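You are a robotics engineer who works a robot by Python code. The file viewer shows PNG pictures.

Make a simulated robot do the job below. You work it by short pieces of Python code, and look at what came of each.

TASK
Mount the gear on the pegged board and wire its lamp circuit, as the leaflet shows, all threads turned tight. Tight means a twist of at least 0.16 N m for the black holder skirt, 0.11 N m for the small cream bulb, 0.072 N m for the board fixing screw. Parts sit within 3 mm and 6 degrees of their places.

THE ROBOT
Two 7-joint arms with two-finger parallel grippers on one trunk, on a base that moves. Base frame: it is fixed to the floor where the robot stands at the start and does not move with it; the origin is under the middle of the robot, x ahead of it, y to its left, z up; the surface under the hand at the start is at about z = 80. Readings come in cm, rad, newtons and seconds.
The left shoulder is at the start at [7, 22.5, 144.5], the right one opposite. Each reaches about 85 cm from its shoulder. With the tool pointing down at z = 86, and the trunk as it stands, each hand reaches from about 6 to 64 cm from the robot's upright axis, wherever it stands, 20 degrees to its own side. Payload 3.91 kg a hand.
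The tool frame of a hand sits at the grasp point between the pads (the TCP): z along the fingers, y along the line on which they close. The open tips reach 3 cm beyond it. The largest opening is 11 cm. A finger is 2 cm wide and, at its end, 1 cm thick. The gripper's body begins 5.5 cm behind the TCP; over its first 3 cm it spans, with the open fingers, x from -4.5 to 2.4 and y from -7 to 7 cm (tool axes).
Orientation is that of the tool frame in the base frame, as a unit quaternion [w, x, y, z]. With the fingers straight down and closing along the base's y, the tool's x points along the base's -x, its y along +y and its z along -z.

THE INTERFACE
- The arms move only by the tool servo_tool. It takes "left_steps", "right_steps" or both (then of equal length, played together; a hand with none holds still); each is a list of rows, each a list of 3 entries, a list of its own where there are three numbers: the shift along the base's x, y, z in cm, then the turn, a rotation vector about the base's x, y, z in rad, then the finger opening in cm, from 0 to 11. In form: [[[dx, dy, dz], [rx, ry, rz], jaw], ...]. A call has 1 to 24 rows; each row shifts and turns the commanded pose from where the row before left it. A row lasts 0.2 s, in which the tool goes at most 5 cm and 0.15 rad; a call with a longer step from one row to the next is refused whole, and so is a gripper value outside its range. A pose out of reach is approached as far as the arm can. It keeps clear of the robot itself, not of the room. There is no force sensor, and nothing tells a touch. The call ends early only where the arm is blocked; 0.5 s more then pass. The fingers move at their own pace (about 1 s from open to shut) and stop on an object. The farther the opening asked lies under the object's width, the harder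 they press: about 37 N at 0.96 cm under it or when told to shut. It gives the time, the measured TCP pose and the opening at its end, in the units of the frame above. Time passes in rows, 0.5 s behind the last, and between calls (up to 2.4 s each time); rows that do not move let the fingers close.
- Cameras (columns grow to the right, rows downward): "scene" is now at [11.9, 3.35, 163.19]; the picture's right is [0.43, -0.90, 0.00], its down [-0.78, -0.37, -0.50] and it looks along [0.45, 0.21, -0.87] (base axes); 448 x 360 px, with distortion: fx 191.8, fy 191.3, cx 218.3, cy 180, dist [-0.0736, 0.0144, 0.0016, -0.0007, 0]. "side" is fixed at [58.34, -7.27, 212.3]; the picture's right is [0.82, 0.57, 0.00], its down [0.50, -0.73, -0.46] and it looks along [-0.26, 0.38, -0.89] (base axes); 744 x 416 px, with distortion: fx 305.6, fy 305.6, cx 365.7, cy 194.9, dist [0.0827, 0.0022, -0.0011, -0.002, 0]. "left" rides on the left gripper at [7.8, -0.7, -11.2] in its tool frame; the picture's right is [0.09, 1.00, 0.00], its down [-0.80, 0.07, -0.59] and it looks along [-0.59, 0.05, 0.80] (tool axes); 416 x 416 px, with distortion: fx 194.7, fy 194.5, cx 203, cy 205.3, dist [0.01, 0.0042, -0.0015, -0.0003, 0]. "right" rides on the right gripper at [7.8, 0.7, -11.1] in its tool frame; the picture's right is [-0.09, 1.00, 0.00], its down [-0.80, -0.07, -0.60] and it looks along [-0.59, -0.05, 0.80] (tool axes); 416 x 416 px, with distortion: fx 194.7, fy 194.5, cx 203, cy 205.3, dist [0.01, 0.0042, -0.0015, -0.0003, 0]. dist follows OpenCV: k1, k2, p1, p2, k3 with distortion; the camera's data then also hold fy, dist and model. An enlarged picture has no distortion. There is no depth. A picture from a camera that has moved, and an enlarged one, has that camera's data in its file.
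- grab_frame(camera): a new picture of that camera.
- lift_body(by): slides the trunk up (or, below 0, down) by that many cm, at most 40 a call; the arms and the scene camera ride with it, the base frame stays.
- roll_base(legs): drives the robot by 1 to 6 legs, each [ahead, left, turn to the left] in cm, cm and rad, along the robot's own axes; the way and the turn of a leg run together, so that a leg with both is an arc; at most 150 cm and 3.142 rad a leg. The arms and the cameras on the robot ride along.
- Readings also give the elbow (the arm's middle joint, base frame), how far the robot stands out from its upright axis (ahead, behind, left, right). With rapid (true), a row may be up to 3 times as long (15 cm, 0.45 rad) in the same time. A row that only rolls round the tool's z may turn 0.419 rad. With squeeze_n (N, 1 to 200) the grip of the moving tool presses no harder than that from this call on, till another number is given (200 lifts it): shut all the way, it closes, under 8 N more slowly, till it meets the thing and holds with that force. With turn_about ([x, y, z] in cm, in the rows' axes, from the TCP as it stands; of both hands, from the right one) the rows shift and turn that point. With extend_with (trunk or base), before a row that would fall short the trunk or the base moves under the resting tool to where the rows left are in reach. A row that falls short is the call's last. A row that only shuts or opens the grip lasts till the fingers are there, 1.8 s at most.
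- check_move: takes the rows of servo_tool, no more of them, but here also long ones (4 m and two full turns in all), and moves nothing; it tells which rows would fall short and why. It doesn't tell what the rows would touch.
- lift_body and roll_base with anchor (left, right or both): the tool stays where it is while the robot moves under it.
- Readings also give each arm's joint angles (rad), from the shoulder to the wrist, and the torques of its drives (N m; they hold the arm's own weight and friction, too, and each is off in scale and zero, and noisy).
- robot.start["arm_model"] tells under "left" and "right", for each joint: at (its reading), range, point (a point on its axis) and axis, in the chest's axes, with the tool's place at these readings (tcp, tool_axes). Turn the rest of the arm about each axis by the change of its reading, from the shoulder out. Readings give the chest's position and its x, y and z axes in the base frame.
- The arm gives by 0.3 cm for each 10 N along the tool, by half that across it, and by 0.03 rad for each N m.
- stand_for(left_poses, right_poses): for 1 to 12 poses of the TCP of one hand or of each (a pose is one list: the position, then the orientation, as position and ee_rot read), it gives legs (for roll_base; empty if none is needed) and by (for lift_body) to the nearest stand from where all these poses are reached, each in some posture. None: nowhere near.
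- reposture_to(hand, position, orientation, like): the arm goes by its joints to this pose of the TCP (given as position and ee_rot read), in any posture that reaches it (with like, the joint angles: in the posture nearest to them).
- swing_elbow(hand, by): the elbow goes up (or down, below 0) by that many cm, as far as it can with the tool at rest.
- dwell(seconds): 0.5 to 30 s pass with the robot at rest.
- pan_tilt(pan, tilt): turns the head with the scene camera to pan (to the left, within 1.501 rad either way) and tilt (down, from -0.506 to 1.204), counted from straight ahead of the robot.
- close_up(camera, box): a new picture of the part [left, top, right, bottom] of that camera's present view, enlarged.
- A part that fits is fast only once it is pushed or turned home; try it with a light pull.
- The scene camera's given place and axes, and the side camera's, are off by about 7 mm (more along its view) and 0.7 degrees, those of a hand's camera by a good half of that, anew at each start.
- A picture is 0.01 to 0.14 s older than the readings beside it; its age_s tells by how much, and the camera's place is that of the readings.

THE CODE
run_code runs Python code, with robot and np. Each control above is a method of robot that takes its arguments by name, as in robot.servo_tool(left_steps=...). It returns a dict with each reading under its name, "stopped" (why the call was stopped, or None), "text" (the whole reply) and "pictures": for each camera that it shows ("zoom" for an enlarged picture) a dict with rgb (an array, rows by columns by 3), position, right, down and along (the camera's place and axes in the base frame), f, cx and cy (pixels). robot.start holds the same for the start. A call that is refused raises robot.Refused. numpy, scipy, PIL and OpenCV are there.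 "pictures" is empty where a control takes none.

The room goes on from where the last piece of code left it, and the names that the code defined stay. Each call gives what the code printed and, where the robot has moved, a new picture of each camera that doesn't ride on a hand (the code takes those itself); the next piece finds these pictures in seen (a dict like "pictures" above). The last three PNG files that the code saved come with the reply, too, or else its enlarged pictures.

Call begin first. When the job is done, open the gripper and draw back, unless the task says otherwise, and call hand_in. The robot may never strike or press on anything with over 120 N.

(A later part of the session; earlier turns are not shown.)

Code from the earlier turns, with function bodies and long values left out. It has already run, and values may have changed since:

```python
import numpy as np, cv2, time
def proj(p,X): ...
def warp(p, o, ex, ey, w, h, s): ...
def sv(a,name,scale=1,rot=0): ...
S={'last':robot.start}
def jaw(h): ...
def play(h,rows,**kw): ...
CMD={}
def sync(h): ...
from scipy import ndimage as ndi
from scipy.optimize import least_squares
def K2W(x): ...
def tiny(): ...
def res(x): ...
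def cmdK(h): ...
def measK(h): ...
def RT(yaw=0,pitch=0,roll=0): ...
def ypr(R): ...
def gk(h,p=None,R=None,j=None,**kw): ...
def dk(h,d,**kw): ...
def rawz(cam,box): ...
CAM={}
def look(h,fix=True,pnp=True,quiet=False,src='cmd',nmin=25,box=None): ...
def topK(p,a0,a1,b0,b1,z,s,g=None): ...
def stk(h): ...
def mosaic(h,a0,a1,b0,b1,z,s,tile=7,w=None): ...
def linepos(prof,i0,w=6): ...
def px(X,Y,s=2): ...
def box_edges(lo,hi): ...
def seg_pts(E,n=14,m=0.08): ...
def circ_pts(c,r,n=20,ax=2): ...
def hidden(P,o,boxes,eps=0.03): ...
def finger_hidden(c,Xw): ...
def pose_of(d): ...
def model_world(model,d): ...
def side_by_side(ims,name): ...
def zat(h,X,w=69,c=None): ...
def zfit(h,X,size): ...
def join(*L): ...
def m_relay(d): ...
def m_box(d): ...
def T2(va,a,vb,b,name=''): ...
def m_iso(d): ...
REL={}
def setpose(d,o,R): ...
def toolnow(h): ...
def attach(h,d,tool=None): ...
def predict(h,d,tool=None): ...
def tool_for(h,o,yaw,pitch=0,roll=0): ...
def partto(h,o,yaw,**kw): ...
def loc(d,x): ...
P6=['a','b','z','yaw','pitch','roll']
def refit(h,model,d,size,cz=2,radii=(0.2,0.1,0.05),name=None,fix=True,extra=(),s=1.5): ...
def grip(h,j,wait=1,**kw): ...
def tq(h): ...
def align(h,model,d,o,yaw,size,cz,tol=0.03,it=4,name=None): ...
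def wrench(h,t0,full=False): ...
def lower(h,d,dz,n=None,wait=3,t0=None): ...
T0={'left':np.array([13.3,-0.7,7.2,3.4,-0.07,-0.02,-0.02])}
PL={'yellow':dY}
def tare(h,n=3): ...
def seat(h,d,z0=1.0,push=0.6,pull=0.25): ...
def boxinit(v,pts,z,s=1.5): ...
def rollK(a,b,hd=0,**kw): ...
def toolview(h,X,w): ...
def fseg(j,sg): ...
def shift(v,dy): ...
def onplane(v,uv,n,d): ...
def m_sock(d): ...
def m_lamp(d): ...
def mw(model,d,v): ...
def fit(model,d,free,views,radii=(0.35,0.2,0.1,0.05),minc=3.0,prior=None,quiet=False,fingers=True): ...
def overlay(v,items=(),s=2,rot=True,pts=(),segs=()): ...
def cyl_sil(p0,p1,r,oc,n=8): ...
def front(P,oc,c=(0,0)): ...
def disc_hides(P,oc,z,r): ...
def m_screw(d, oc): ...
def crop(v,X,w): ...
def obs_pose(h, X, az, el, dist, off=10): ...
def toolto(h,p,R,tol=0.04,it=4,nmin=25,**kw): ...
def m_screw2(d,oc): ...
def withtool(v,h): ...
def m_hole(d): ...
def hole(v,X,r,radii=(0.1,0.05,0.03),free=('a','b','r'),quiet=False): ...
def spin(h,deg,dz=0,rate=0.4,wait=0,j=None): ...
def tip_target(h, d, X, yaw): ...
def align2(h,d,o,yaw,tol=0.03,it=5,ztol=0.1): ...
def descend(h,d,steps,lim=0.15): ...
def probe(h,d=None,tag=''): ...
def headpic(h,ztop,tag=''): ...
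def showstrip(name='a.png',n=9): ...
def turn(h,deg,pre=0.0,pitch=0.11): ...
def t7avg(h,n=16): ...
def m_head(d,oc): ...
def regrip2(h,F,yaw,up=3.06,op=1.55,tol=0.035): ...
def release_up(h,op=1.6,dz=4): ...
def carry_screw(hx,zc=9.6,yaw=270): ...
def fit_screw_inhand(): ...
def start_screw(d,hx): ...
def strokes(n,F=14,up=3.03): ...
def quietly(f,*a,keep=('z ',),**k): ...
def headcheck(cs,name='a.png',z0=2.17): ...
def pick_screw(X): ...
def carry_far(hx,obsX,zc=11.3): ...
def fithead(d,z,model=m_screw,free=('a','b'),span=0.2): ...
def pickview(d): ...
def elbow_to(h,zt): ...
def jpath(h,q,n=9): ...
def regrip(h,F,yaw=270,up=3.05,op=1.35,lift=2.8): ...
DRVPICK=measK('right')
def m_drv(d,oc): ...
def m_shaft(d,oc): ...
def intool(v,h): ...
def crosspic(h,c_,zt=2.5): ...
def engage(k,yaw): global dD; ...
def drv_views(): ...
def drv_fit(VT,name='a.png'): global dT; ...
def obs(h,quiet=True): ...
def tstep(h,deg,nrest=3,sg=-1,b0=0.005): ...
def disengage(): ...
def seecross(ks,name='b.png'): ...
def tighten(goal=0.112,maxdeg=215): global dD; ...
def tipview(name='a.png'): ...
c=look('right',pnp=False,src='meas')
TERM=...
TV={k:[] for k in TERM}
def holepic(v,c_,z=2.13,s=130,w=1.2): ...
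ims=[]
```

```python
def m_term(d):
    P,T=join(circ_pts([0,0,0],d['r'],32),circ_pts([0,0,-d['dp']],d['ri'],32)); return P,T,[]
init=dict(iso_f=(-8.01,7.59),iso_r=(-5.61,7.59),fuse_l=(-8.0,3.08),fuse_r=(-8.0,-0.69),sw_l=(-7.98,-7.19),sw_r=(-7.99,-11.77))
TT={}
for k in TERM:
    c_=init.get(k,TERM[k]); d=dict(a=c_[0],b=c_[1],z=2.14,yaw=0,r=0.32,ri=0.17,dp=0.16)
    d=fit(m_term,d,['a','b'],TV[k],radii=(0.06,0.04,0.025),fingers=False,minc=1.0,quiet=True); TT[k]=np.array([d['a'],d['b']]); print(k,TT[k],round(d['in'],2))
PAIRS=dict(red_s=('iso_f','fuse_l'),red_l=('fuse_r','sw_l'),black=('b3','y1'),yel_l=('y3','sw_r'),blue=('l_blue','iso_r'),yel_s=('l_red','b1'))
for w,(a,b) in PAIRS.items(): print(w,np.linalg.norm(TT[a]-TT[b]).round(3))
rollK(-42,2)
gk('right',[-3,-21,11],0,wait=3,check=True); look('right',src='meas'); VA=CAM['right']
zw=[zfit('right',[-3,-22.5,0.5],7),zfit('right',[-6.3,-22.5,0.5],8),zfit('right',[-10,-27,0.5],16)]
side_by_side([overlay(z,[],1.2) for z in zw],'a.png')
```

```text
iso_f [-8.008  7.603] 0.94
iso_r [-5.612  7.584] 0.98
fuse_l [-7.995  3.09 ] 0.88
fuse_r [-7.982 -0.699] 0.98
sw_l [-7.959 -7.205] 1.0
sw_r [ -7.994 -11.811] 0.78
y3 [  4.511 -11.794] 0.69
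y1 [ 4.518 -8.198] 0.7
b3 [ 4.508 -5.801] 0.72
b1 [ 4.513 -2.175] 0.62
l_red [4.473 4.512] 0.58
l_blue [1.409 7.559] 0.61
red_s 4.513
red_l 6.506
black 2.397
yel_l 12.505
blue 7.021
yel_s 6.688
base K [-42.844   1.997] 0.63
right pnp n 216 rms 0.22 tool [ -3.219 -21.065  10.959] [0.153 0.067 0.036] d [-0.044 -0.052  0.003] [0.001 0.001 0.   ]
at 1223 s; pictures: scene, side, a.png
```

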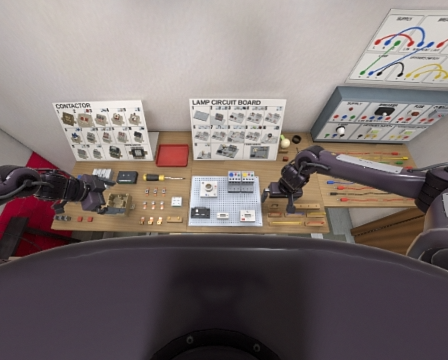

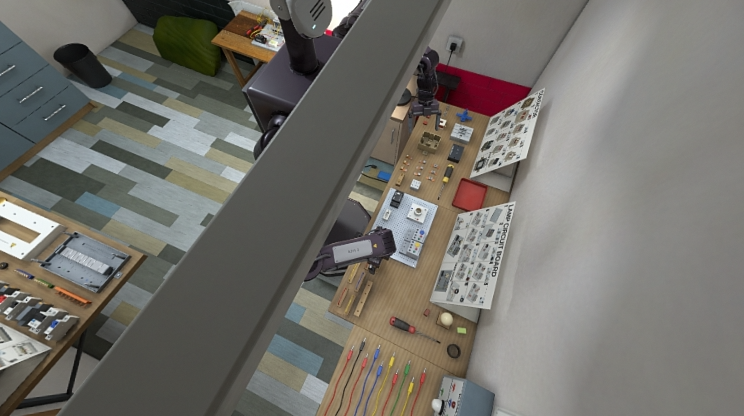

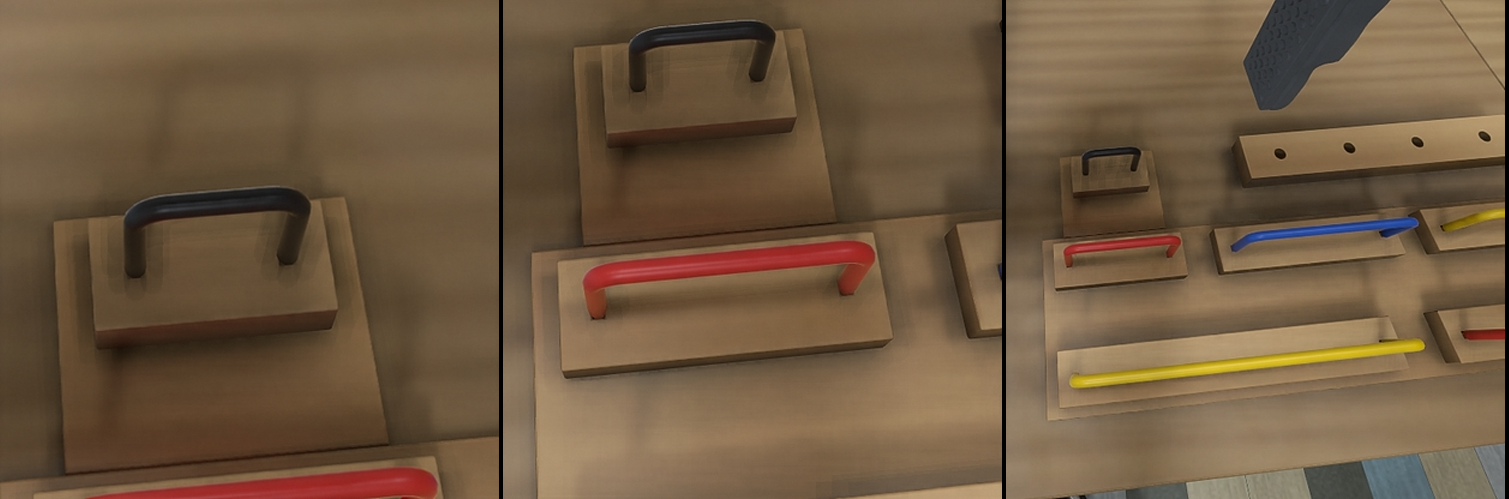

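```python
def m_wire(d,oc):
    L,H,Hi,r,rb=d['L'],d['H'],d['Hi'],d['r'],d['rb']; parts=[cyl_sil([-L/2+rb,0,0],[L/2-rb,0,0],r,oc,max(8,int(L*3)))]
    for sg in (1,-1):
        parts.append(cyl_sil([sg*L/2,0,-rb],[sg*L/2,0,-Hi],r,oc,10))
        th=np.radians([10,30,50,70,90])-np.radians(5)
        for t0,t1 in zip(th[:-1],th[1:]):
            parts.append(cyl_sil([sg*(L/2-rb+rb*np.sin(t0)),0,-rb+rb*np.cos(t0)],[sg*(L/2-rb+rb*np.sin(t1)),0,-rb+rb*np.cos(t1)],r,oc,1))
        if d.get('pins'): parts.append(cyl_sil([sg*L/2,0,-Hi-0.15],[sg*L/2,0,-H+0.03],d['rp'],oc,8))
    P,T=join(*parts); return P,T,[]
W0=dict(black=(-2.9,-22.6,2.4),red_s=(-6.3,-22.9,4.5),yel_l=(-10.6,-27,12.5),blue=(-6.5,-31,7.0),yel_s=(-6.5,-40,6.7),red_l=(-10.6,-39,6.5))
WV={k:[zfit('right',[a,b,0.5],L+3.5)] for k,(a,b,L) in W0.items()}
gk('right',[-4,-26,10],170,wait=3,check=True); look('right',src='meas'); VB=CAM['right']
for k,(a,b,L) in W0.items(): WV[k].append(zfit('right',[a,b,0.5],L+3.5))
def colmask(v,k):
    hsv=cv2.cvtColor(np.asarray(v['rgb']).astype(np.uint8),cv2.COLOR_RGB2HSV).astype(int); H,Sa,V=hsv[...,0],hsv[...,1],hsv[...,2]
    if k.startswith('red'): return ((H<6)|(H>170))&(Sa>140)
    if k.startswith('yel'): return (H>20)&(H<35)&(Sa>170)
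    if k=='blue': return (H>100)&(H<125)&(Sa>120)
    return (V<55)&(Sa<110)
sv(np.concatenate([np.concatenate([overlay(WV[k][i],[],0.62) for k in W0],1) for i in (0,1)],0),'a.png')
```

```text
right pnp n 153 rms 0.19 tool [ -3.803 -26.011   9.931] [169.791  -0.309   0.376] d [-0.015  0.096 -0.046] [ 0.001 -0.001 -0.002]
at 1229 s; pictures: scene, side, a.png
```

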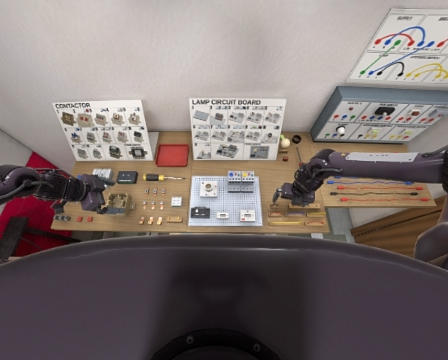

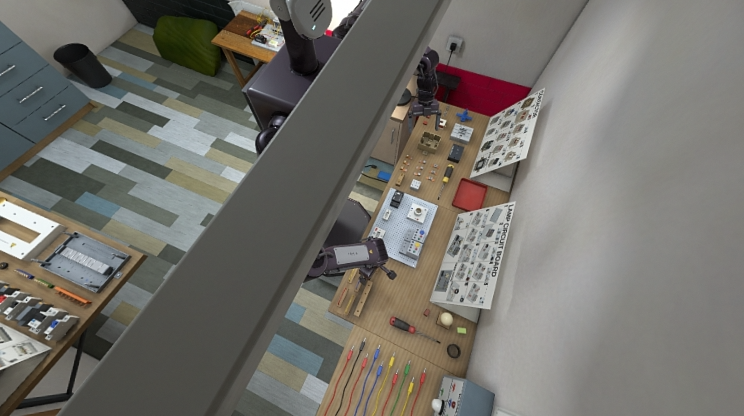

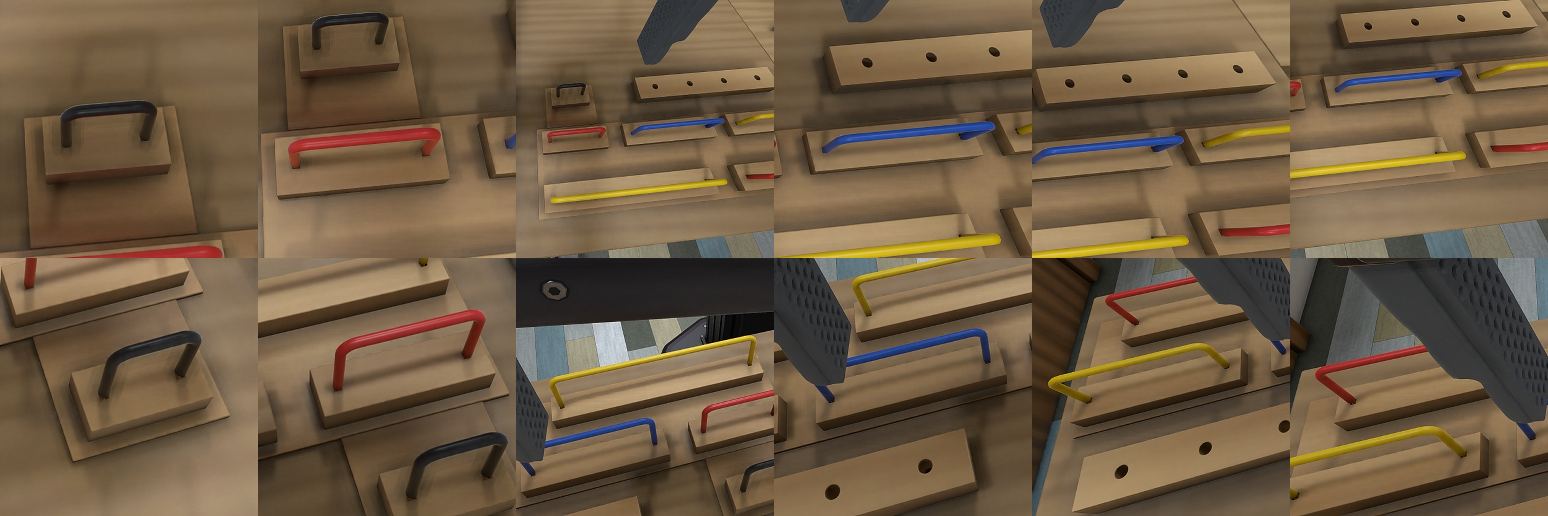

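```python
def wire_line(d,n=40,legs=True):
    L=d['L']; P=[[x,0,0] for x in np.linspace(-L/2+0.3,L/2-0.3,n)]
    if legs: P+=[[sg*L/2,0,-z] for sg in (1,-1) for z in np.linspace(0.3,d['Hi']-0.1,n//2)]
    o,R=pose_of(d); return np.array(P)@R.T+o
def wire_search(k,d,views,free=('a','b','z'),span=1.0):
    DT=[ndi.distance_transform_edt(~colmask(v,k))-ndi.distance_transform_edt(colmask(v,k)) for v in views]
    def f(x):
        e=dict(d); e.update(zip(free,x)); X=wire_line(e); out=[]
        for v,D in zip(views,DT):
            uv=proj(v,X); ok=(uv>0).all(1)&(uv<D.shape[0]-1).all(1)&~finger_hidden(v,X); sc=v['f']/np.linalg.norm(X.mean(0)-v['position'])
            out.append(np.where(ok,ndi.map_coordinates(D,[uv[:,1],uv[:,0]],order=1,mode='nearest')/sc+0.17,0.1))
        return np.concatenate(out)
    x0=np.array([d[q] for q in free]); g=np.random.default_rng(0); best=None
    for i in range(12):
        s=least_squares(f,x0+(g.normal(size=len(x0))*span*0.4 if i else 0),loss='soft_l1',f_scale=0.2,diff_step=1e-3)
        if best is None or s.cost<best.cost: best=s
    e=dict(d); e.update(zip(free,[float(x) for x in best.x])); return e
WD={}
for k,(a,b,L) in W0.items():
    d=dict(a=a,b=b,z=1.7,yaw=90,pitch=0,roll=0,L=L,H=2.6,Hi=1.7,r=0.165,rb=0.4,rp=0.09)
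    if k=='black': d.update(a=-2.9,b=-22.2)
    views=WV[k] if k in('black','red_s','blue','yel_l') else WV['yel_s']+WV['red_l']
    d=wire_search(k,d,views)
    d=fit(m_wire,d,['a','b','z','yaw','roll']+(['r','rb','L'] if k in('red_s','black') else []),views,radii=(0.12,0.06,0.04)); WD[k]=d
sv(np.concatenate([np.concatenate([overlay(WV[k][i],[(m_wire,WD[k])],0.9) for k in ('black','red_s','blue','yel_s')],1) for i in (0,1)],0),'a.png')
```

```text
numpy/_core/fromnumeric.py:3860: RuntimeWarning: Mean of empty slice.
  return _methods._mean(a, axis=axis, dtype=dtype,
numpy/_core/_methods.py:144: RuntimeWarning: invalid value encountered in scalar divide
  ret = ret.dtype.type(ret / rcount)
fit {'a': 3.2, 'b': -20.278, 'z': 18.466, 'yaw': 90.0, 'roll': 0.0, 'r': 0.165, 'rb': 0.4, 'L': 2.4} n 0/0 med nan in 0.00
Traceback (most recent call last):
  File "code127", line 25, in <module>
    d=fit(m_wire,d,['a','b','z','yaw','roll']+(['r','rb','L'] if k in('red_s','black') else []),views,radii=(0.12,0.06,0.04)); WD[k]=d
IndexError: index 81 is out of bounds for axis 0 with size 80
at 1229 s; pictures: none, as the robot has not moved
```

```python
def m_wire(d,oc):
    L,H,Hi,r,rb=d['L'],d['H'],d['Hi'],d['r'],d['rb']; parts=[cyl_sil([-L/2+rb,0,0],[L/2-rb,0,0],r,oc,d['n'])]
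    for sg in (1,-1):
        parts.append(cyl_sil([sg*L/2,0,-rb],[sg*L/2,0,-Hi],r,oc,10))
        th=np.radians([5,25,45,65,85])
        for t0,t1 in zip(th[:-1],th[1:]):
            P,T=cyl_sil([sg*(L/2-rb+rb*np.sin(t0)),0,-rb+rb*np.cos(t0)],[sg*(L/2-rb+rb*np.sin(t1)),0,-rb+rb*np.cos(t1)],r,oc,3); parts.append((P[[1,4]],T[[1,4]]))
        if d.get('pins'): parts.append(cyl_sil([sg*L/2,0,-Hi-0.2],[sg*L/2,0,-H+0.03],d['rp'],oc,8))
    P,T=join(*parts); return P,T,[]
def wire_search(k,d,views,free=('a','b','z'),span=1.0):
    DT=[ndi.distance_transform_edt(~colmask(v,k))-ndi.distance_transform_edt(colmask(v,k)) for v in views]
    def f(x):
        e=dict(d); e.update(zip(free,x)); X=wire_line(e); out=[]
        for v,D in zip(views,DT):
            uv=proj(v,X); ok=(uv>0).all(1)&(uv<D.shape[0]-1).all(1)&~finger_hidden(v,X); sc=v['f']/np.linalg.norm(X.mean(0)-v['position'])
            out.append(np.where(ok,ndi.map_coordinates(D,[uv[:,1],uv[:,0]],order=1,mode='nearest')/sc+0.17,0.3))
        return np.concatenate(out)
    x0=np.array([d[q] for q in free],float); g=np.random.default_rng(0); best=None
    for i in range(12):
        s=least_squares(f,x0+(g.uniform(-1,1,size=len(x0))*span*0.7 if i else 0),loss='soft_l1',f_scale=0.2,diff_step=1e-3,bounds=(x0-1.5*span,x0+1.5*span))
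        if best is None or s.cost<best.cost: best=s
    e=dict(d); e.update(zip(free,[float(x) for x in best.x])); return e
WD={}
W0=dict(black=(-2.9,-22.2,2.4),red_s=(-6.5,-22.3,4.5),yel_l=(-10.6,-27,12.5),blue=(-6.8,-30.7,7.0),yel_s=(-6.8,-40.5,6.7),red_l=(-10.6,-39.5,6.5))
for k,(a,b,L) in W0.items():
    d=dict(a=a,b=b,z=1.5,yaw=90,pitch=0,roll=0,L=L,H=2.6,Hi=1.6,r=0.165,rb=0.4,rp=0.09,n=max(8,int(L*3)))
    views=WV[k] if k in('black','red_s','blue','yel_l') else WV['yel_s']+WV['red_l']
    d=wire_search(k,d,views)
    d=fit(m_wire,d,['a','b','z','yaw','roll']+(['r','rb','L'] if k in('red_s','black') else []),views,radii=(0.12,0.06,0.04)); WD[k]=d
sv(np.concatenate([np.concatenate([overlay(WV[k][i],[(m_wire,WD[k])],0.9) for k in ('black','red_s','blue','yel_s')],1) for i in (0,1)],0),'a.png')
```

```text
fit {'a': -3.073, 'b': -21.967, 'z': 2.46, 'yaw': 90.206, 'roll': -2.06, 'r': 0.159, 'rb': 0.509, 'L': 2.415} n 138/144 med 0.004 in 0.95
fit {'a': -6.907, 'b': -21.966, 'z': 2.468, 'yaw': 90.007, 'roll': 1.038, 'r': 0.165, 'rb': 0.496, 'L': 4.489} n 150/164 med 0.003 in 0.91
fit {'a': -11.06, 'b': -25.948, 'z': 2.463, 'yaw': 89.979, 'roll': 1.886} n 245/260 med 0.009 in 0.85
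fit {'a': -7.072, 'b': -30.649, 'z': 2.457, 'yaw': 90.03, 'roll': -1.864} n 156/162 med 0.003 in 0.93
fit {'a': -7.075, 'b': -40.451, 'z': 2.449, 'yaw': 89.912, 'roll': -1.2} n 238/240 med 0.008 in 0.93
fit {'a': -11.06, 'b': -38.909, 'z': 2.46, 'yaw': 90.032, 'roll': -1.545} n 156/160 med 0.004 in 0.94
at 1229 s; pictures: a.png
```

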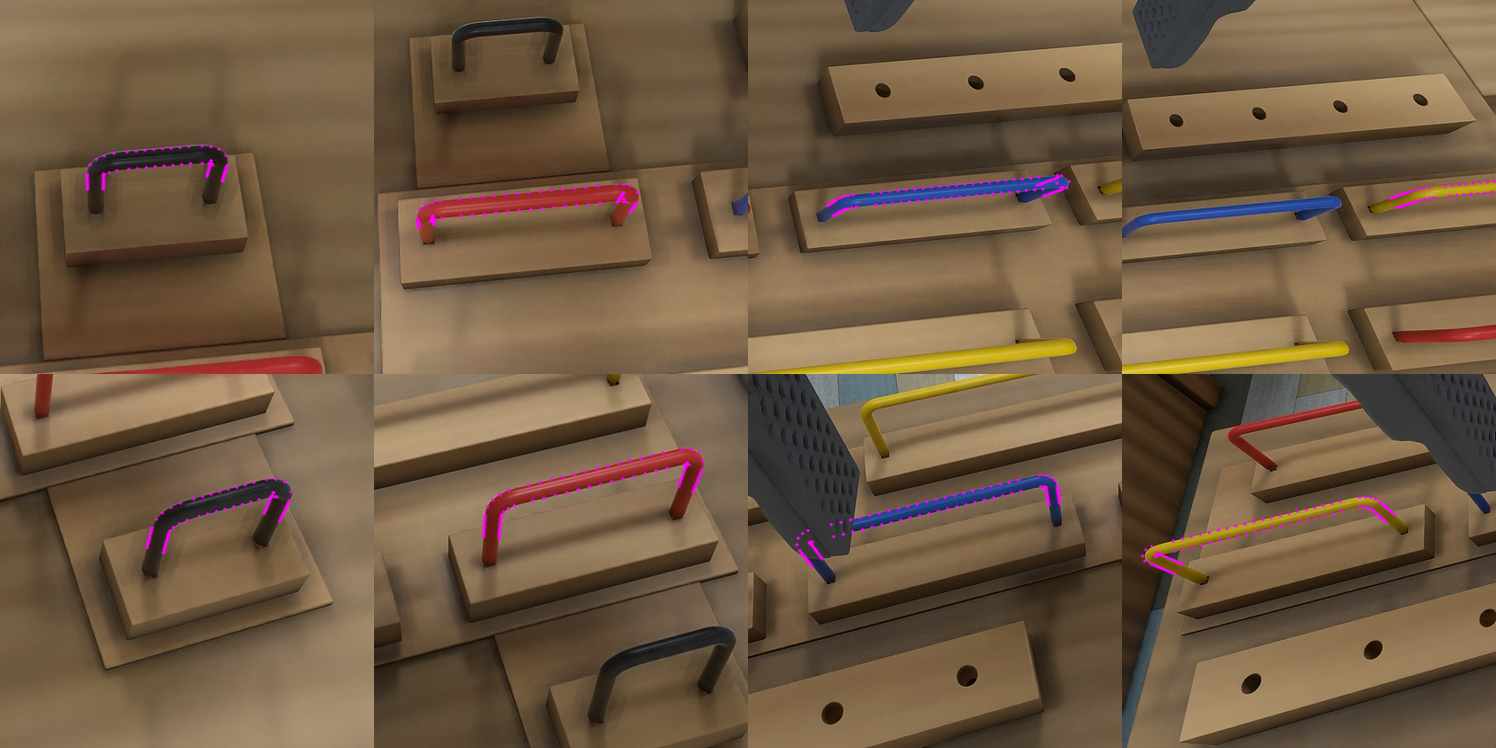

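```python
for k in WD: WD[k].update(rb=0.5,r=0.163,Hi=2.4,H=3.4)
def pick_wire(k,yaw=90,dz=0.7,op=1.5):
    h='right'; d=dict(WD[k]); p=cmdK(h)[0]
    gk(h,[p[0],p[1],max(p[2],12)],None); gk(h,[d['a'],d['b'],12],yaw,op,check=True); gk(h,[d['a'],d['b'],7.0],yaw,wait=3); c=look(h,src='meas',quiet=True)
    T=np.array([d['a'],d['b'],d['z']+3-dz])
    for i in range(3):
        gk(h,T,yaw,wait=2,step=1); c=look(h,src='meas',quiet=True,fix=False)
        z=zfit(h,loc(d,[0,0,-1]),min(d['L']+3,9)); e=wire_search(k,d,[z],free=('a','b'),span=0.3)
        e=fit(m_wire,e,['a','b','roll'],[z],radii=(0.1,0.05),quiet=True,prior={'roll':(d['roll'],1.0)})
        pt,Rt=toolnow(h); rel=Rt.T@(pose_of(e)[0]-pt); print('n',c['n'],'tool',pt,'rel',rel,'in %.2f'%e['in'])
        if abs(rel[1])<0.05 and abs(rel[0])<0.15 and abs(pt[2]-T[2])<0.15: break
        CMD[h]=(K2W(T+np.r_[(pt-pose_of(e)[0])[:2],pt[2]-T[2]]),CMD[h][1])
    sv(overlay(z,[(m_wire,e)],1.2),'a.png'); attach(h,e); return e
dk('right',[0,0,4]); spin('right',-80)
rollK(-42,9)
p,R=obs_pose('left',[-4,0,4],90,26,34); gk('left',p,R,11,check=True,wait=1); obs('left',False)
dW=pick_wire('red_s')
```

```text
base K [-41.533   9.423] 0.0
left pnp n 298 rms 0.11 tool [-3.307 17.367 18.97 ] [-90.145 -53.961   0.06 ] d [ 0.039 -0.049 -0.036] [ 0.001 -0.     0.   ]
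n 0 tool [ -7.015 -22.043   4.787] rel [-0.16  -0.057  2.321] in 0.90
n 0 tool [ -6.973 -21.979   4.647] rel [ 0.09  -0.031  2.178] in 0.88
at 1242 s; pictures: scene, side, a.png
```

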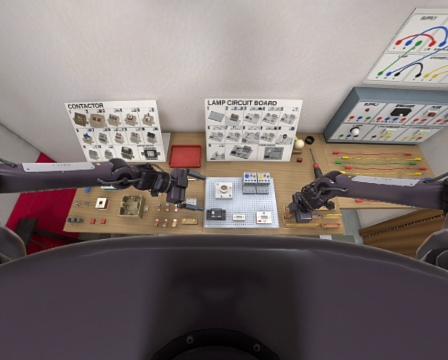

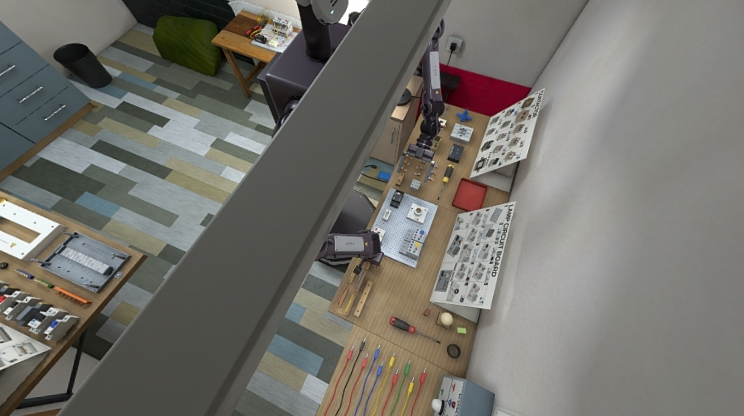

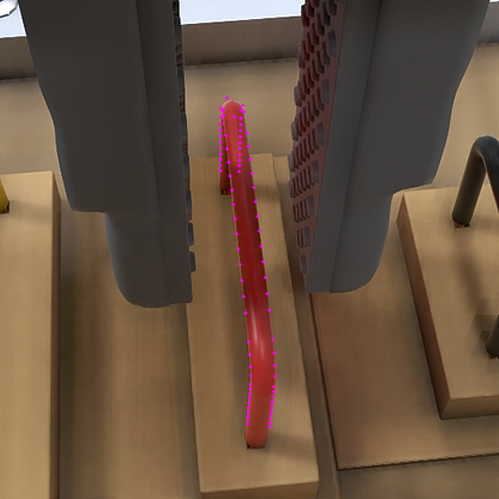

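```python
def take_wire(k,d,where=(-3,0,12.5)):
    h='right'
    grip(h,0,2,squeeze_n=200)
    dk(h,[0,0,1.5],step=0.3); dk(h,[0,0,7],wait=0)
    gk(h,[where[0],where[1]-10,14],0,check=True); gk(h,where,0,wait=3,check=True)
    return fit_wire_inhand(k,d)
def fit_wire_inhand(k,d,extra=()):
    h='right'; look(h,src='meas',quiet=True); obs('left'); d=predict(h,d)
    zo=withtool(zfit('left',loc(d,[0,0,-1.7]),d['L']+2.2),h); sg=1 if (loc(d,[1,0,0])-loc(d,[0,0,0]))@toolnow(h)[1][:,0]>0 else -1
    z=zat(h,loc(d,[sg*d['L']/2,0,-1.7]))
    d['pins']=0; d=wire_search(k,d,[zo,z],span=0.3)
    d=fit(m_wire,d,['a','b','z','pitch','roll'],[zo,z],radii=(0.15,0.08,0.04),quiet=True); d['pins']=1
    d=fit(m_wire,d,['a','b','z','pitch','roll'],[zo,z],radii=(0.06,0.04)); attach(h,d); print('rel',REL[h][0])
    side_by_side([overlay(zo,[(m_wire,d)],1.5),overlay(z,[(m_wire,d)],1.5)],'a.png'); S['zo']=zo
    return d
dW=take_wire('red_s',dW)
```

```text
right jaw 0.19
fit {'a': -3.222, 'b': 0.174, 'z': 10.232, 'pitch': 0.04, 'roll': 0.529} n 137/142 med 0.005 in 0.95
rel [0.131 0.007 2.144]
at 1250 s; pictures: scene, side, a.png
```

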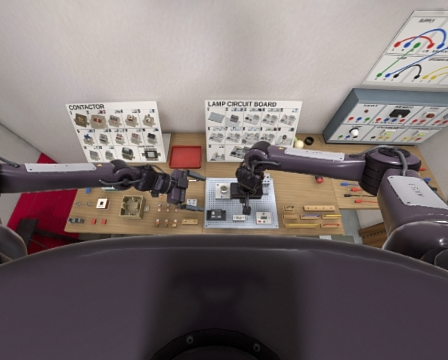

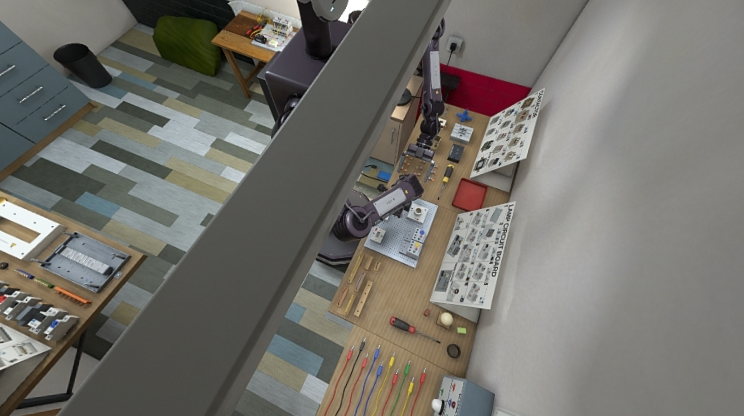

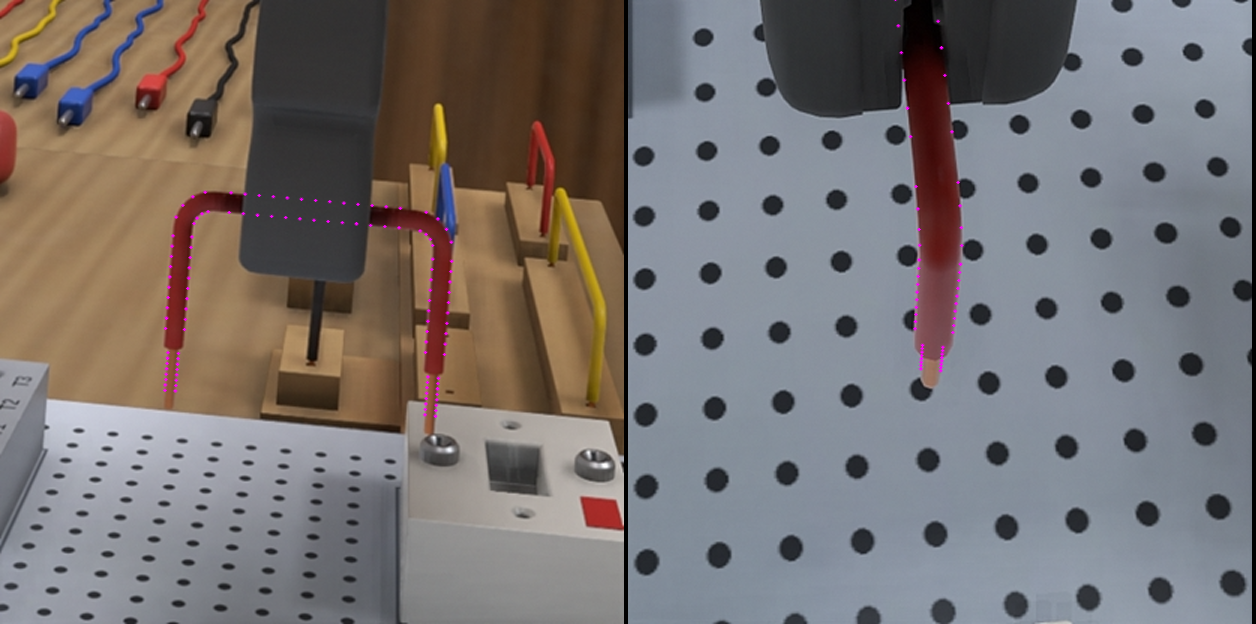

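```python
o,R=pose_of(dW); n=R[:,1]
for pt in [(168,409),(430,435),(174,347),(434,373)]: print(R.T@(onplane(S['zo'],px(*pt,1.5),n,o@n)-o))
for d in list(WD.values())+[dW]: d.update(H=3.72,Hi=2.5,rp=0.085)
def wire_target(k,yaw):
    a,b=[TT[q] for q in PAIRS[k]]; c_=(a+b)/2; y=np.degrees(np.arctan2(*(a-b)[::-1])); y=y+180*np.round((yaw-y)/180); return c_,y
def hover_wire(k,d,toolyaw):
    h='right'; off=(d['yaw']-ypr(toolnow(h)[1])[0]+180)%360-180; c_,y=wire_target(k,toolyaw+off)
    partto(h,np.r_[c_,cmdK(h)[0][2]-2.2],y,check=True); partto(h,np.r_[c_,2.14+d['H']+1.2],y,wait=2,check=True); look(h,src='meas',quiet=True)
    d=align2(h,d,np.r_[c_,2.14+d['H']+0.2],y,tol=0.04,it=6)
    pinview(d); return d
def pinview(d,name='a.png'):
    h='right'; obs('left'); ims=[]; sg=1 if (loc(d,[1,0,0])-loc(d,[0,0,0]))@toolnow(h)[1][:,0]>0 else -1
    X=loc(d,[sg*d['L']/2,0,-d['H']]); X[2]=2.4; ims.append(overlay(crop(zat(h,X),X,170),[],2))
    for s_ in (sg,-sg):
        X=loc(d,[s_*d['L']/2,0,-d['H']]); X[2]=2.4; ims.append(overlay(crop(zat('left',X),X,85),[],4))
    side_by_side(ims,name)
dW=hover_wire('red_s',dW,90)
```

```text
[ 2.248 -0.    -3.633]
[-2.276  0.    -3.648]
[ 2.229  0.    -2.564]
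[-2.263  0.    -2.59 ]
err [-0.035  0.006  0.005] [ 0.28 -0.28 -0.26] n 262 tries 1
at 1256 s; pictures: scene, side, a.png
```

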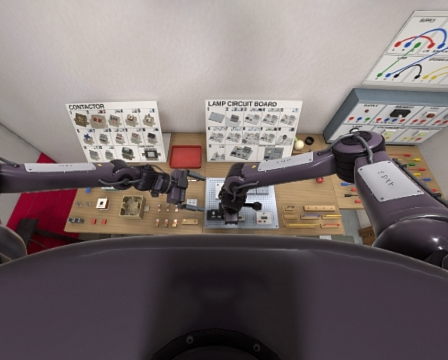

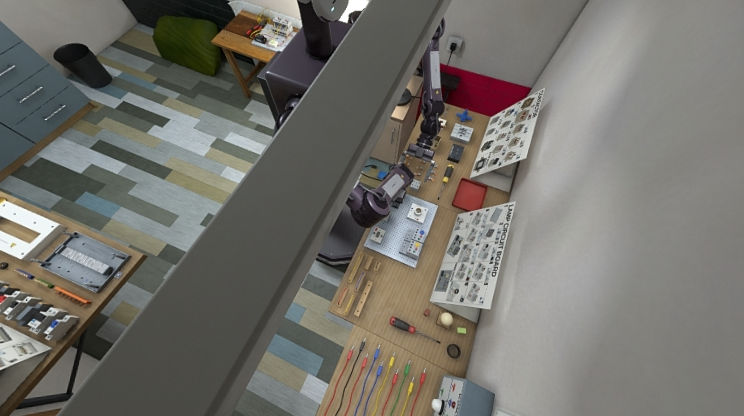

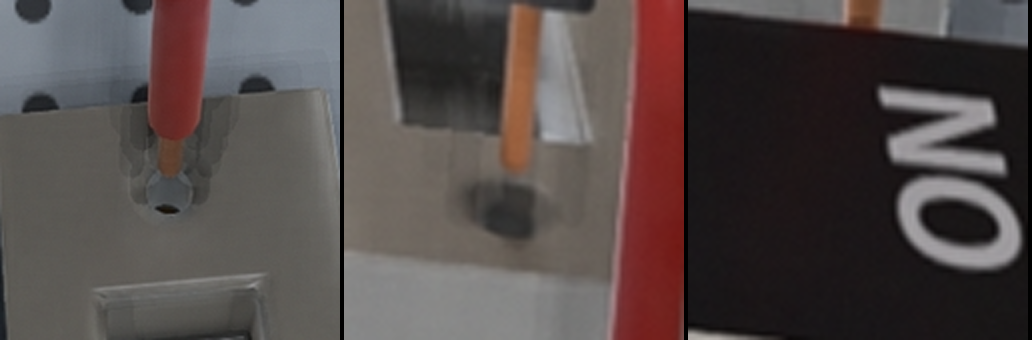

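```python
for d in list(WD.values())+[dW]: d.update(H=3.64,Hi=2.55)
tare('right',2)
dW=descend('right',dW,[0.3,0.2,0.25,0.25,0.2,0.15,0.15,0.15,0.15],lim=0.2)
pinview(dW)
```

```text
part [-8.03   5.33   5.825] [90.46 -0.29 -0.21] tool-cmd [ 0.007 -0.023  0.06 ] n 251 F [ 0.1  0.  -1.1]
part [-8.036  5.311  5.607] [90.43 -0.29 -0.24] tool-cmd [ 0.    -0.042  0.042] n 234 F [-0.5 -1.6  1.5]
part [-8.023  5.364  5.329] [90.42 -0.27 -0.26] tool-cmd [0.013 0.011 0.014] n 240 F [0.5 0.6 0.5]
part [-8.     5.394  5.124] [90.43 -0.21 -0.26] tool-cmd [0.035 0.043 0.058] n 241 F [-0.3 -3.4  2.9]
part [-8.031  5.39   4.887] [90.46 -0.29 -0.24] tool-cmd [0.005 0.036 0.022] n 219 F [ 0.8  0.7 -2. ]
part [-8.027  5.346  4.776] [90.45 -0.28 -0.26] tool-cmd [ 0.009 -0.007  0.061] n 225 F [-0.4 -1.5  2.5]
part [-8.021  5.342  4.767] [90.46 -0.19 -0.29] tool-cmd [ 0.013 -0.008  0.202] n 234 F [-0.1 -0.9  4.2]
resistance
at 1262 s; pictures: scene, side, a.png
```

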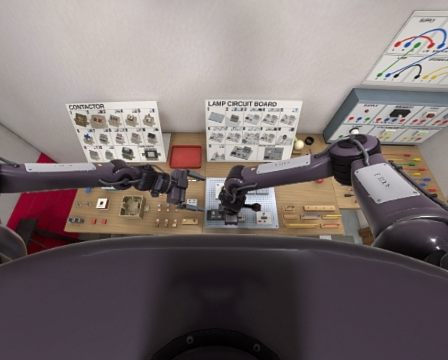

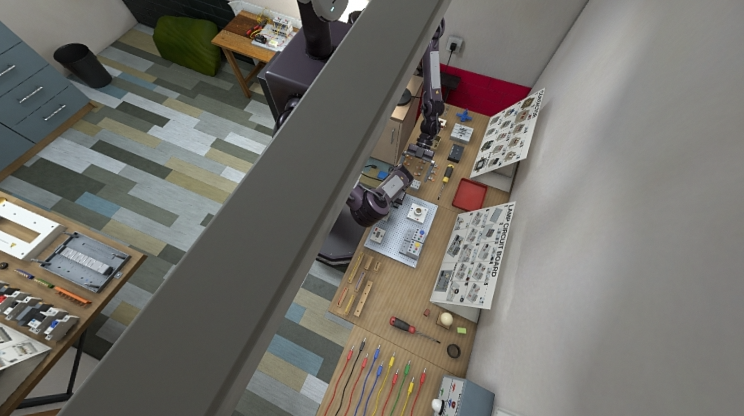

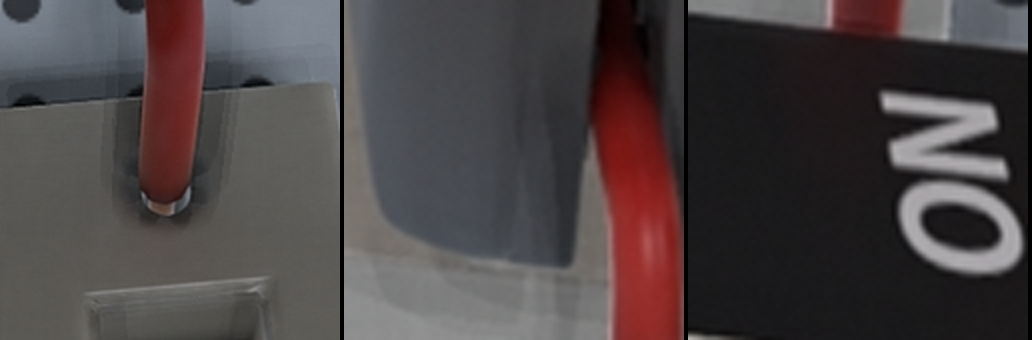

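```python
def home(h,d,push=0.48,pull=0.17):
    e=toolnow(h)[0][2]-cmdK(h)[0][2]; d=lower(h,d,max(push-e,0.05)); e=toolnow(h)[0][2]-cmdK(h)[0][2]
    d=lower(h,d,-e); z0=d['z']; e=toolnow(h)[0][2]-cmdK(h)[0][2]; d=lower(h,d,-e-pull); e=toolnow(h)[0][2]-cmdK(h)[0][2]
    ok=(d['z']-z0)<0.04 and e<-0.6*pull; d=lower(h,d,-e if ok else d['z']-z0); print('FAST' if ok else 'NOT FAST'); return d,ok
dW,ok=home('right',dW); tiny()
```

```text
part [-8.015  5.344  4.76 ] [90.49 -0.17 -0.3 ] tool-cmd [ 0.02  -0.004  0.473] n 231 F [-0.2 -2.2 12.3]
part [-8.023  5.331  4.793] [90.44 -0.17 -0.25] tool-cmd [ 0.013 -0.018  0.033] n 216 F [-1.1 -2.8  1.2]
part [-8.019  5.35   5.079] [90.4  -0.32 -0.3 ] tool-cmd [ 0.015 -0.004  0.116] n 237 F [-0.9 -1.4  2. ]
part [-8.013  5.399  4.74 ] [90.48 -0.2  -0.27] tool-cmd [0.022 0.049 0.063] n 224 F [-0.7 -0.9  2.1]
NOT FAST
at 1266 s; pictures: scene, side, t.png
```

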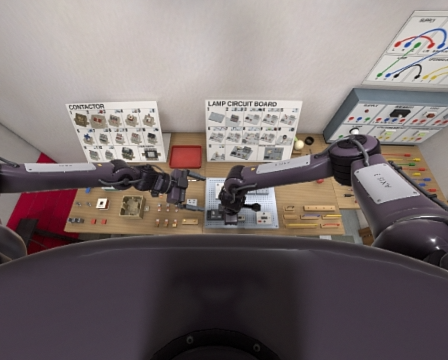

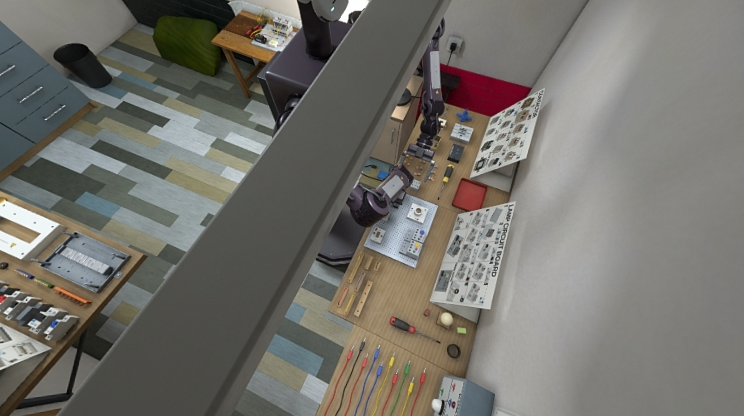

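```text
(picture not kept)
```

```python
for dz in (0.3,0.25,0.2,0.2): dW=lower('right',dW,dz)
z=zat('right',loc(dW,[-dW['L']/2 if (loc(dW,[1,0,0])-loc(dW,[0,0,0]))@toolnow('right')[1][:,0]<0 else dW['L']/2,0,-1.5]))
sv(overlay(z,[(m_wire,dW)],1.3),'a.png')
e=toolnow('right')[0][2]-cmdK('right')[0][2]
for dz in (-e,-0.15,0.15): dW=lower('right',dW,dz)
```

```text
part [-7.995  5.419  4.719] [90.45  0.   -0.3 ] tool-cmd [0.039 0.077 0.341] n 227 F [-1.  -1.7 10.6]
part [-7.946  5.444  4.691] [90.47 -0.14 -0.43] tool-cmd [0.083 0.096 0.563] n 224 F [-0.4 -1.1 16.1]
part [-7.938  5.453  4.679] [90.5  -0.25 -0.46] tool-cmd [0.09  0.101 0.751] n 220 F [ 0.2 -1.1 20.1]
part [-7.861  5.47   4.653] [90.5  -0.37 -0.53] tool-cmd [0.165 0.113 0.926] n 223 F [-0.3 -2.6 25.8]
part [-8.019  5.426  4.712] [90.44 -0.35 -0.28] tool-cmd [0.016 0.071 0.059] n 224 F [-0.7 -2.2  3.7]
part [-8.01   5.412  4.881] [90.43 -0.28 -0.24] tool-cmd [0.026 0.059 0.078] n 213 F [-0.5 -1.5  1.8]
part [-8.024  5.401  4.72 ] [90.45 -0.35 -0.26] tool-cmd [0.012 0.046 0.066] n 226 F [0.1 0.2 1.1]
at 1274 s; pictures: scene, side, a.png
```

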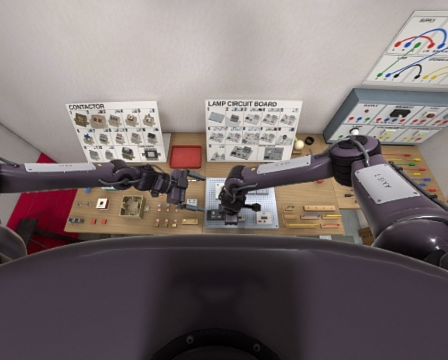

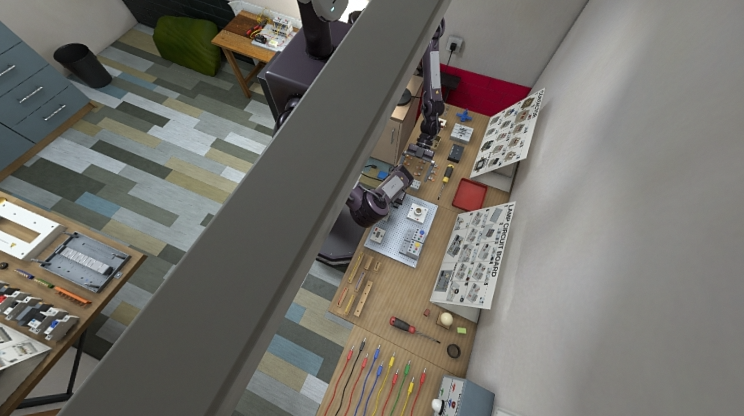

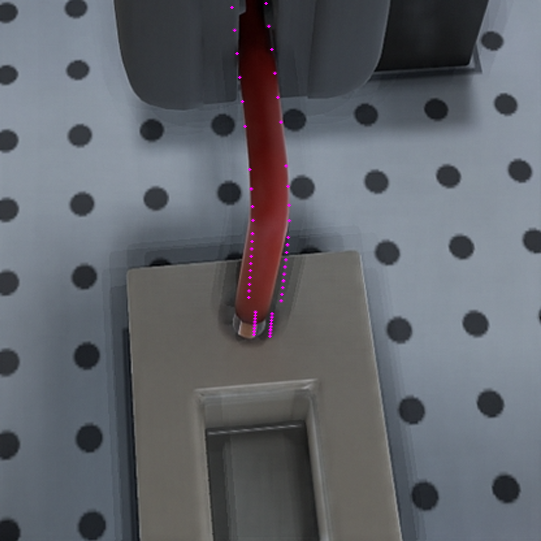

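```python
dW=lower('right',dW,0.15)
def let_go(k,d,op=1.2,name='a.png'):
    h='right'; play(h,[[[0,0,0],[0,0,0],op]]*2); dk(h,[0,0,3.5],step=1,wait=2)
    return check_wire(k,name)
def check_wire(k,name='a.png'):
    h='right'; look(h,src='meas',quiet=True); obs('left'); c_,y=wire_target(k,90)
    d=dict(WD[k]); d.update(a=c_[0],b=c_[1],z=4.77,yaw=y,pitch=0,roll=0,pins=0)
    z=zfit(h,loc(d,[0,0,-1.2]),d['L']+2); zo=withtool(zfit('left',loc(d,[0,0,-1.2]),d['L']+2),h)
    d=fit(m_wire,d,['a','b','z','yaw','pitch','roll'],[z,zo],radii=(0.2,0.1,0.05,0.03)); print('nominal',c_,round(y,2),'feet',loc(d,[d['L']/2,0,-2.63]),loc(d,[-d['L']/2,0,-2.63]))
    if name: side_by_side([overlay(z,[(m_wire,d)],1.2),overlay(zo,[(m_wire,d)],1.2)],name)
    return d
PL['red_s']=let_go('red_s',dW)
```

```text
part [-8.022  5.397  4.682] [90.47 -0.43 -0.27] tool-cmd [0.014 0.039 0.179] n 228 F [ 0.  -0.2  4.7]
fit {'a': -7.962, 'b': 4.846, 'z': 4.62, 'yaw': 92.185, 'pitch': -10.864, 'roll': 4.316} n 72/159 med 0.012 in 0.39
nominal [-8.001  5.346] 90.17 feet [-8.262  7.535  2.467] [-8.094  3.13   1.621]
at 1277 s; pictures: scene, side, a.png
```

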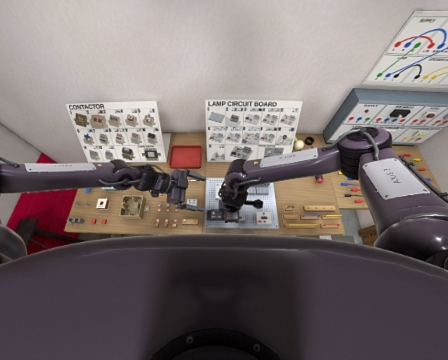

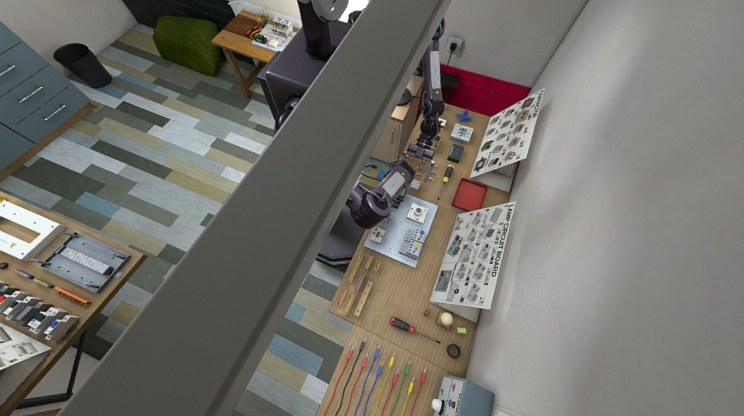

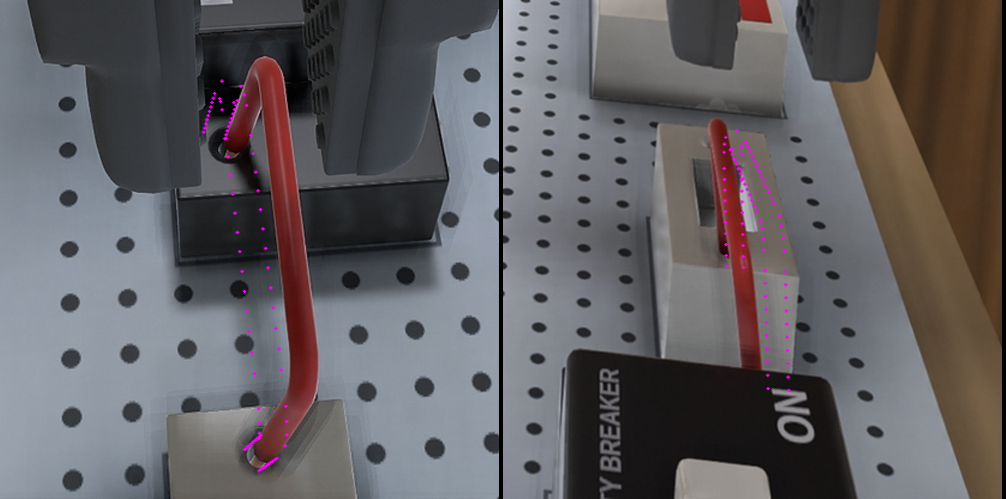

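```python
def check_wire(k,name='a.png'):
    h='right'; look(h,src='meas',quiet=True); obs('left'); c_,y=wire_target(k,90)
    d=dict(WD[k]); d.update(a=c_[0],b=c_[1],z=4.77,yaw=y,pitch=0,roll=0,pins=0)
    z=zfit(h,loc(d,[0,0,-1.2]),d['L']+2); zo=withtool(zfit('left',loc(d,[0,0,-1.2]),d['L']+2),h); best=None
    for r in (0,5,-5,10,-10):
        e=dict(d); e['roll']=r; o,R=pose_of(e); o=np.r_[c_,1.75]+R@[0,0,3.02]; e=setpose(e,o,R)
        e=fit(m_wire,e,['a','b','z','yaw','pitch','roll'],[z,zo],radii=(0.12,0.06,0.03),quiet=True,prior={'pitch':(0,1),'yaw':(y,1)})
        if best is None or e['in']>best['in']: best=e
        if best['in']>0.85: break
    d=best; print(k,{q:round(d[q],2) for q in P6+['in']},'nominal',c_,round(y,2),'tips',loc(d,[d['L']/2,0,-3.64]),loc(d,[-d['L']/2,0,-3.64]))
    if name: side_by_side([overlay(z,[(m_wire,d)],1.2),overlay(zo,[(m_wire,d)],1.2)],name)
    return d
dW=check_wire('red_s')
ims=[]
for k in ('fuse_l','fuse_r','iso_f','sw_l'):
    for v in TV[k]:
        im=holepic(v,TT[k],2.14,260,0.9); dv=np.r_[TT[k],2.14]-v['position']; cv2.putText(im,'%s %.3f %.3f'%(k,dv[0]/dv[2],dv[1]/dv[2]),(2,12),0,0.4,(255,0,0),1); ims.append(im)
side_by_side(ims,'b.png')
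```

```text
red_s {'a': -7.48, 'b': 5.32, 'z': 4.73, 'yaw': 90.15, 'pitch': -0.72, 'roll': 9.79, 'in': 0.82} nominal [-8.001  5.346] 90.17 tips [-8.105  7.608  1.166] [-8.093  3.119  1.11 ]
at 1277 s; pictures: a.png, b.png
```

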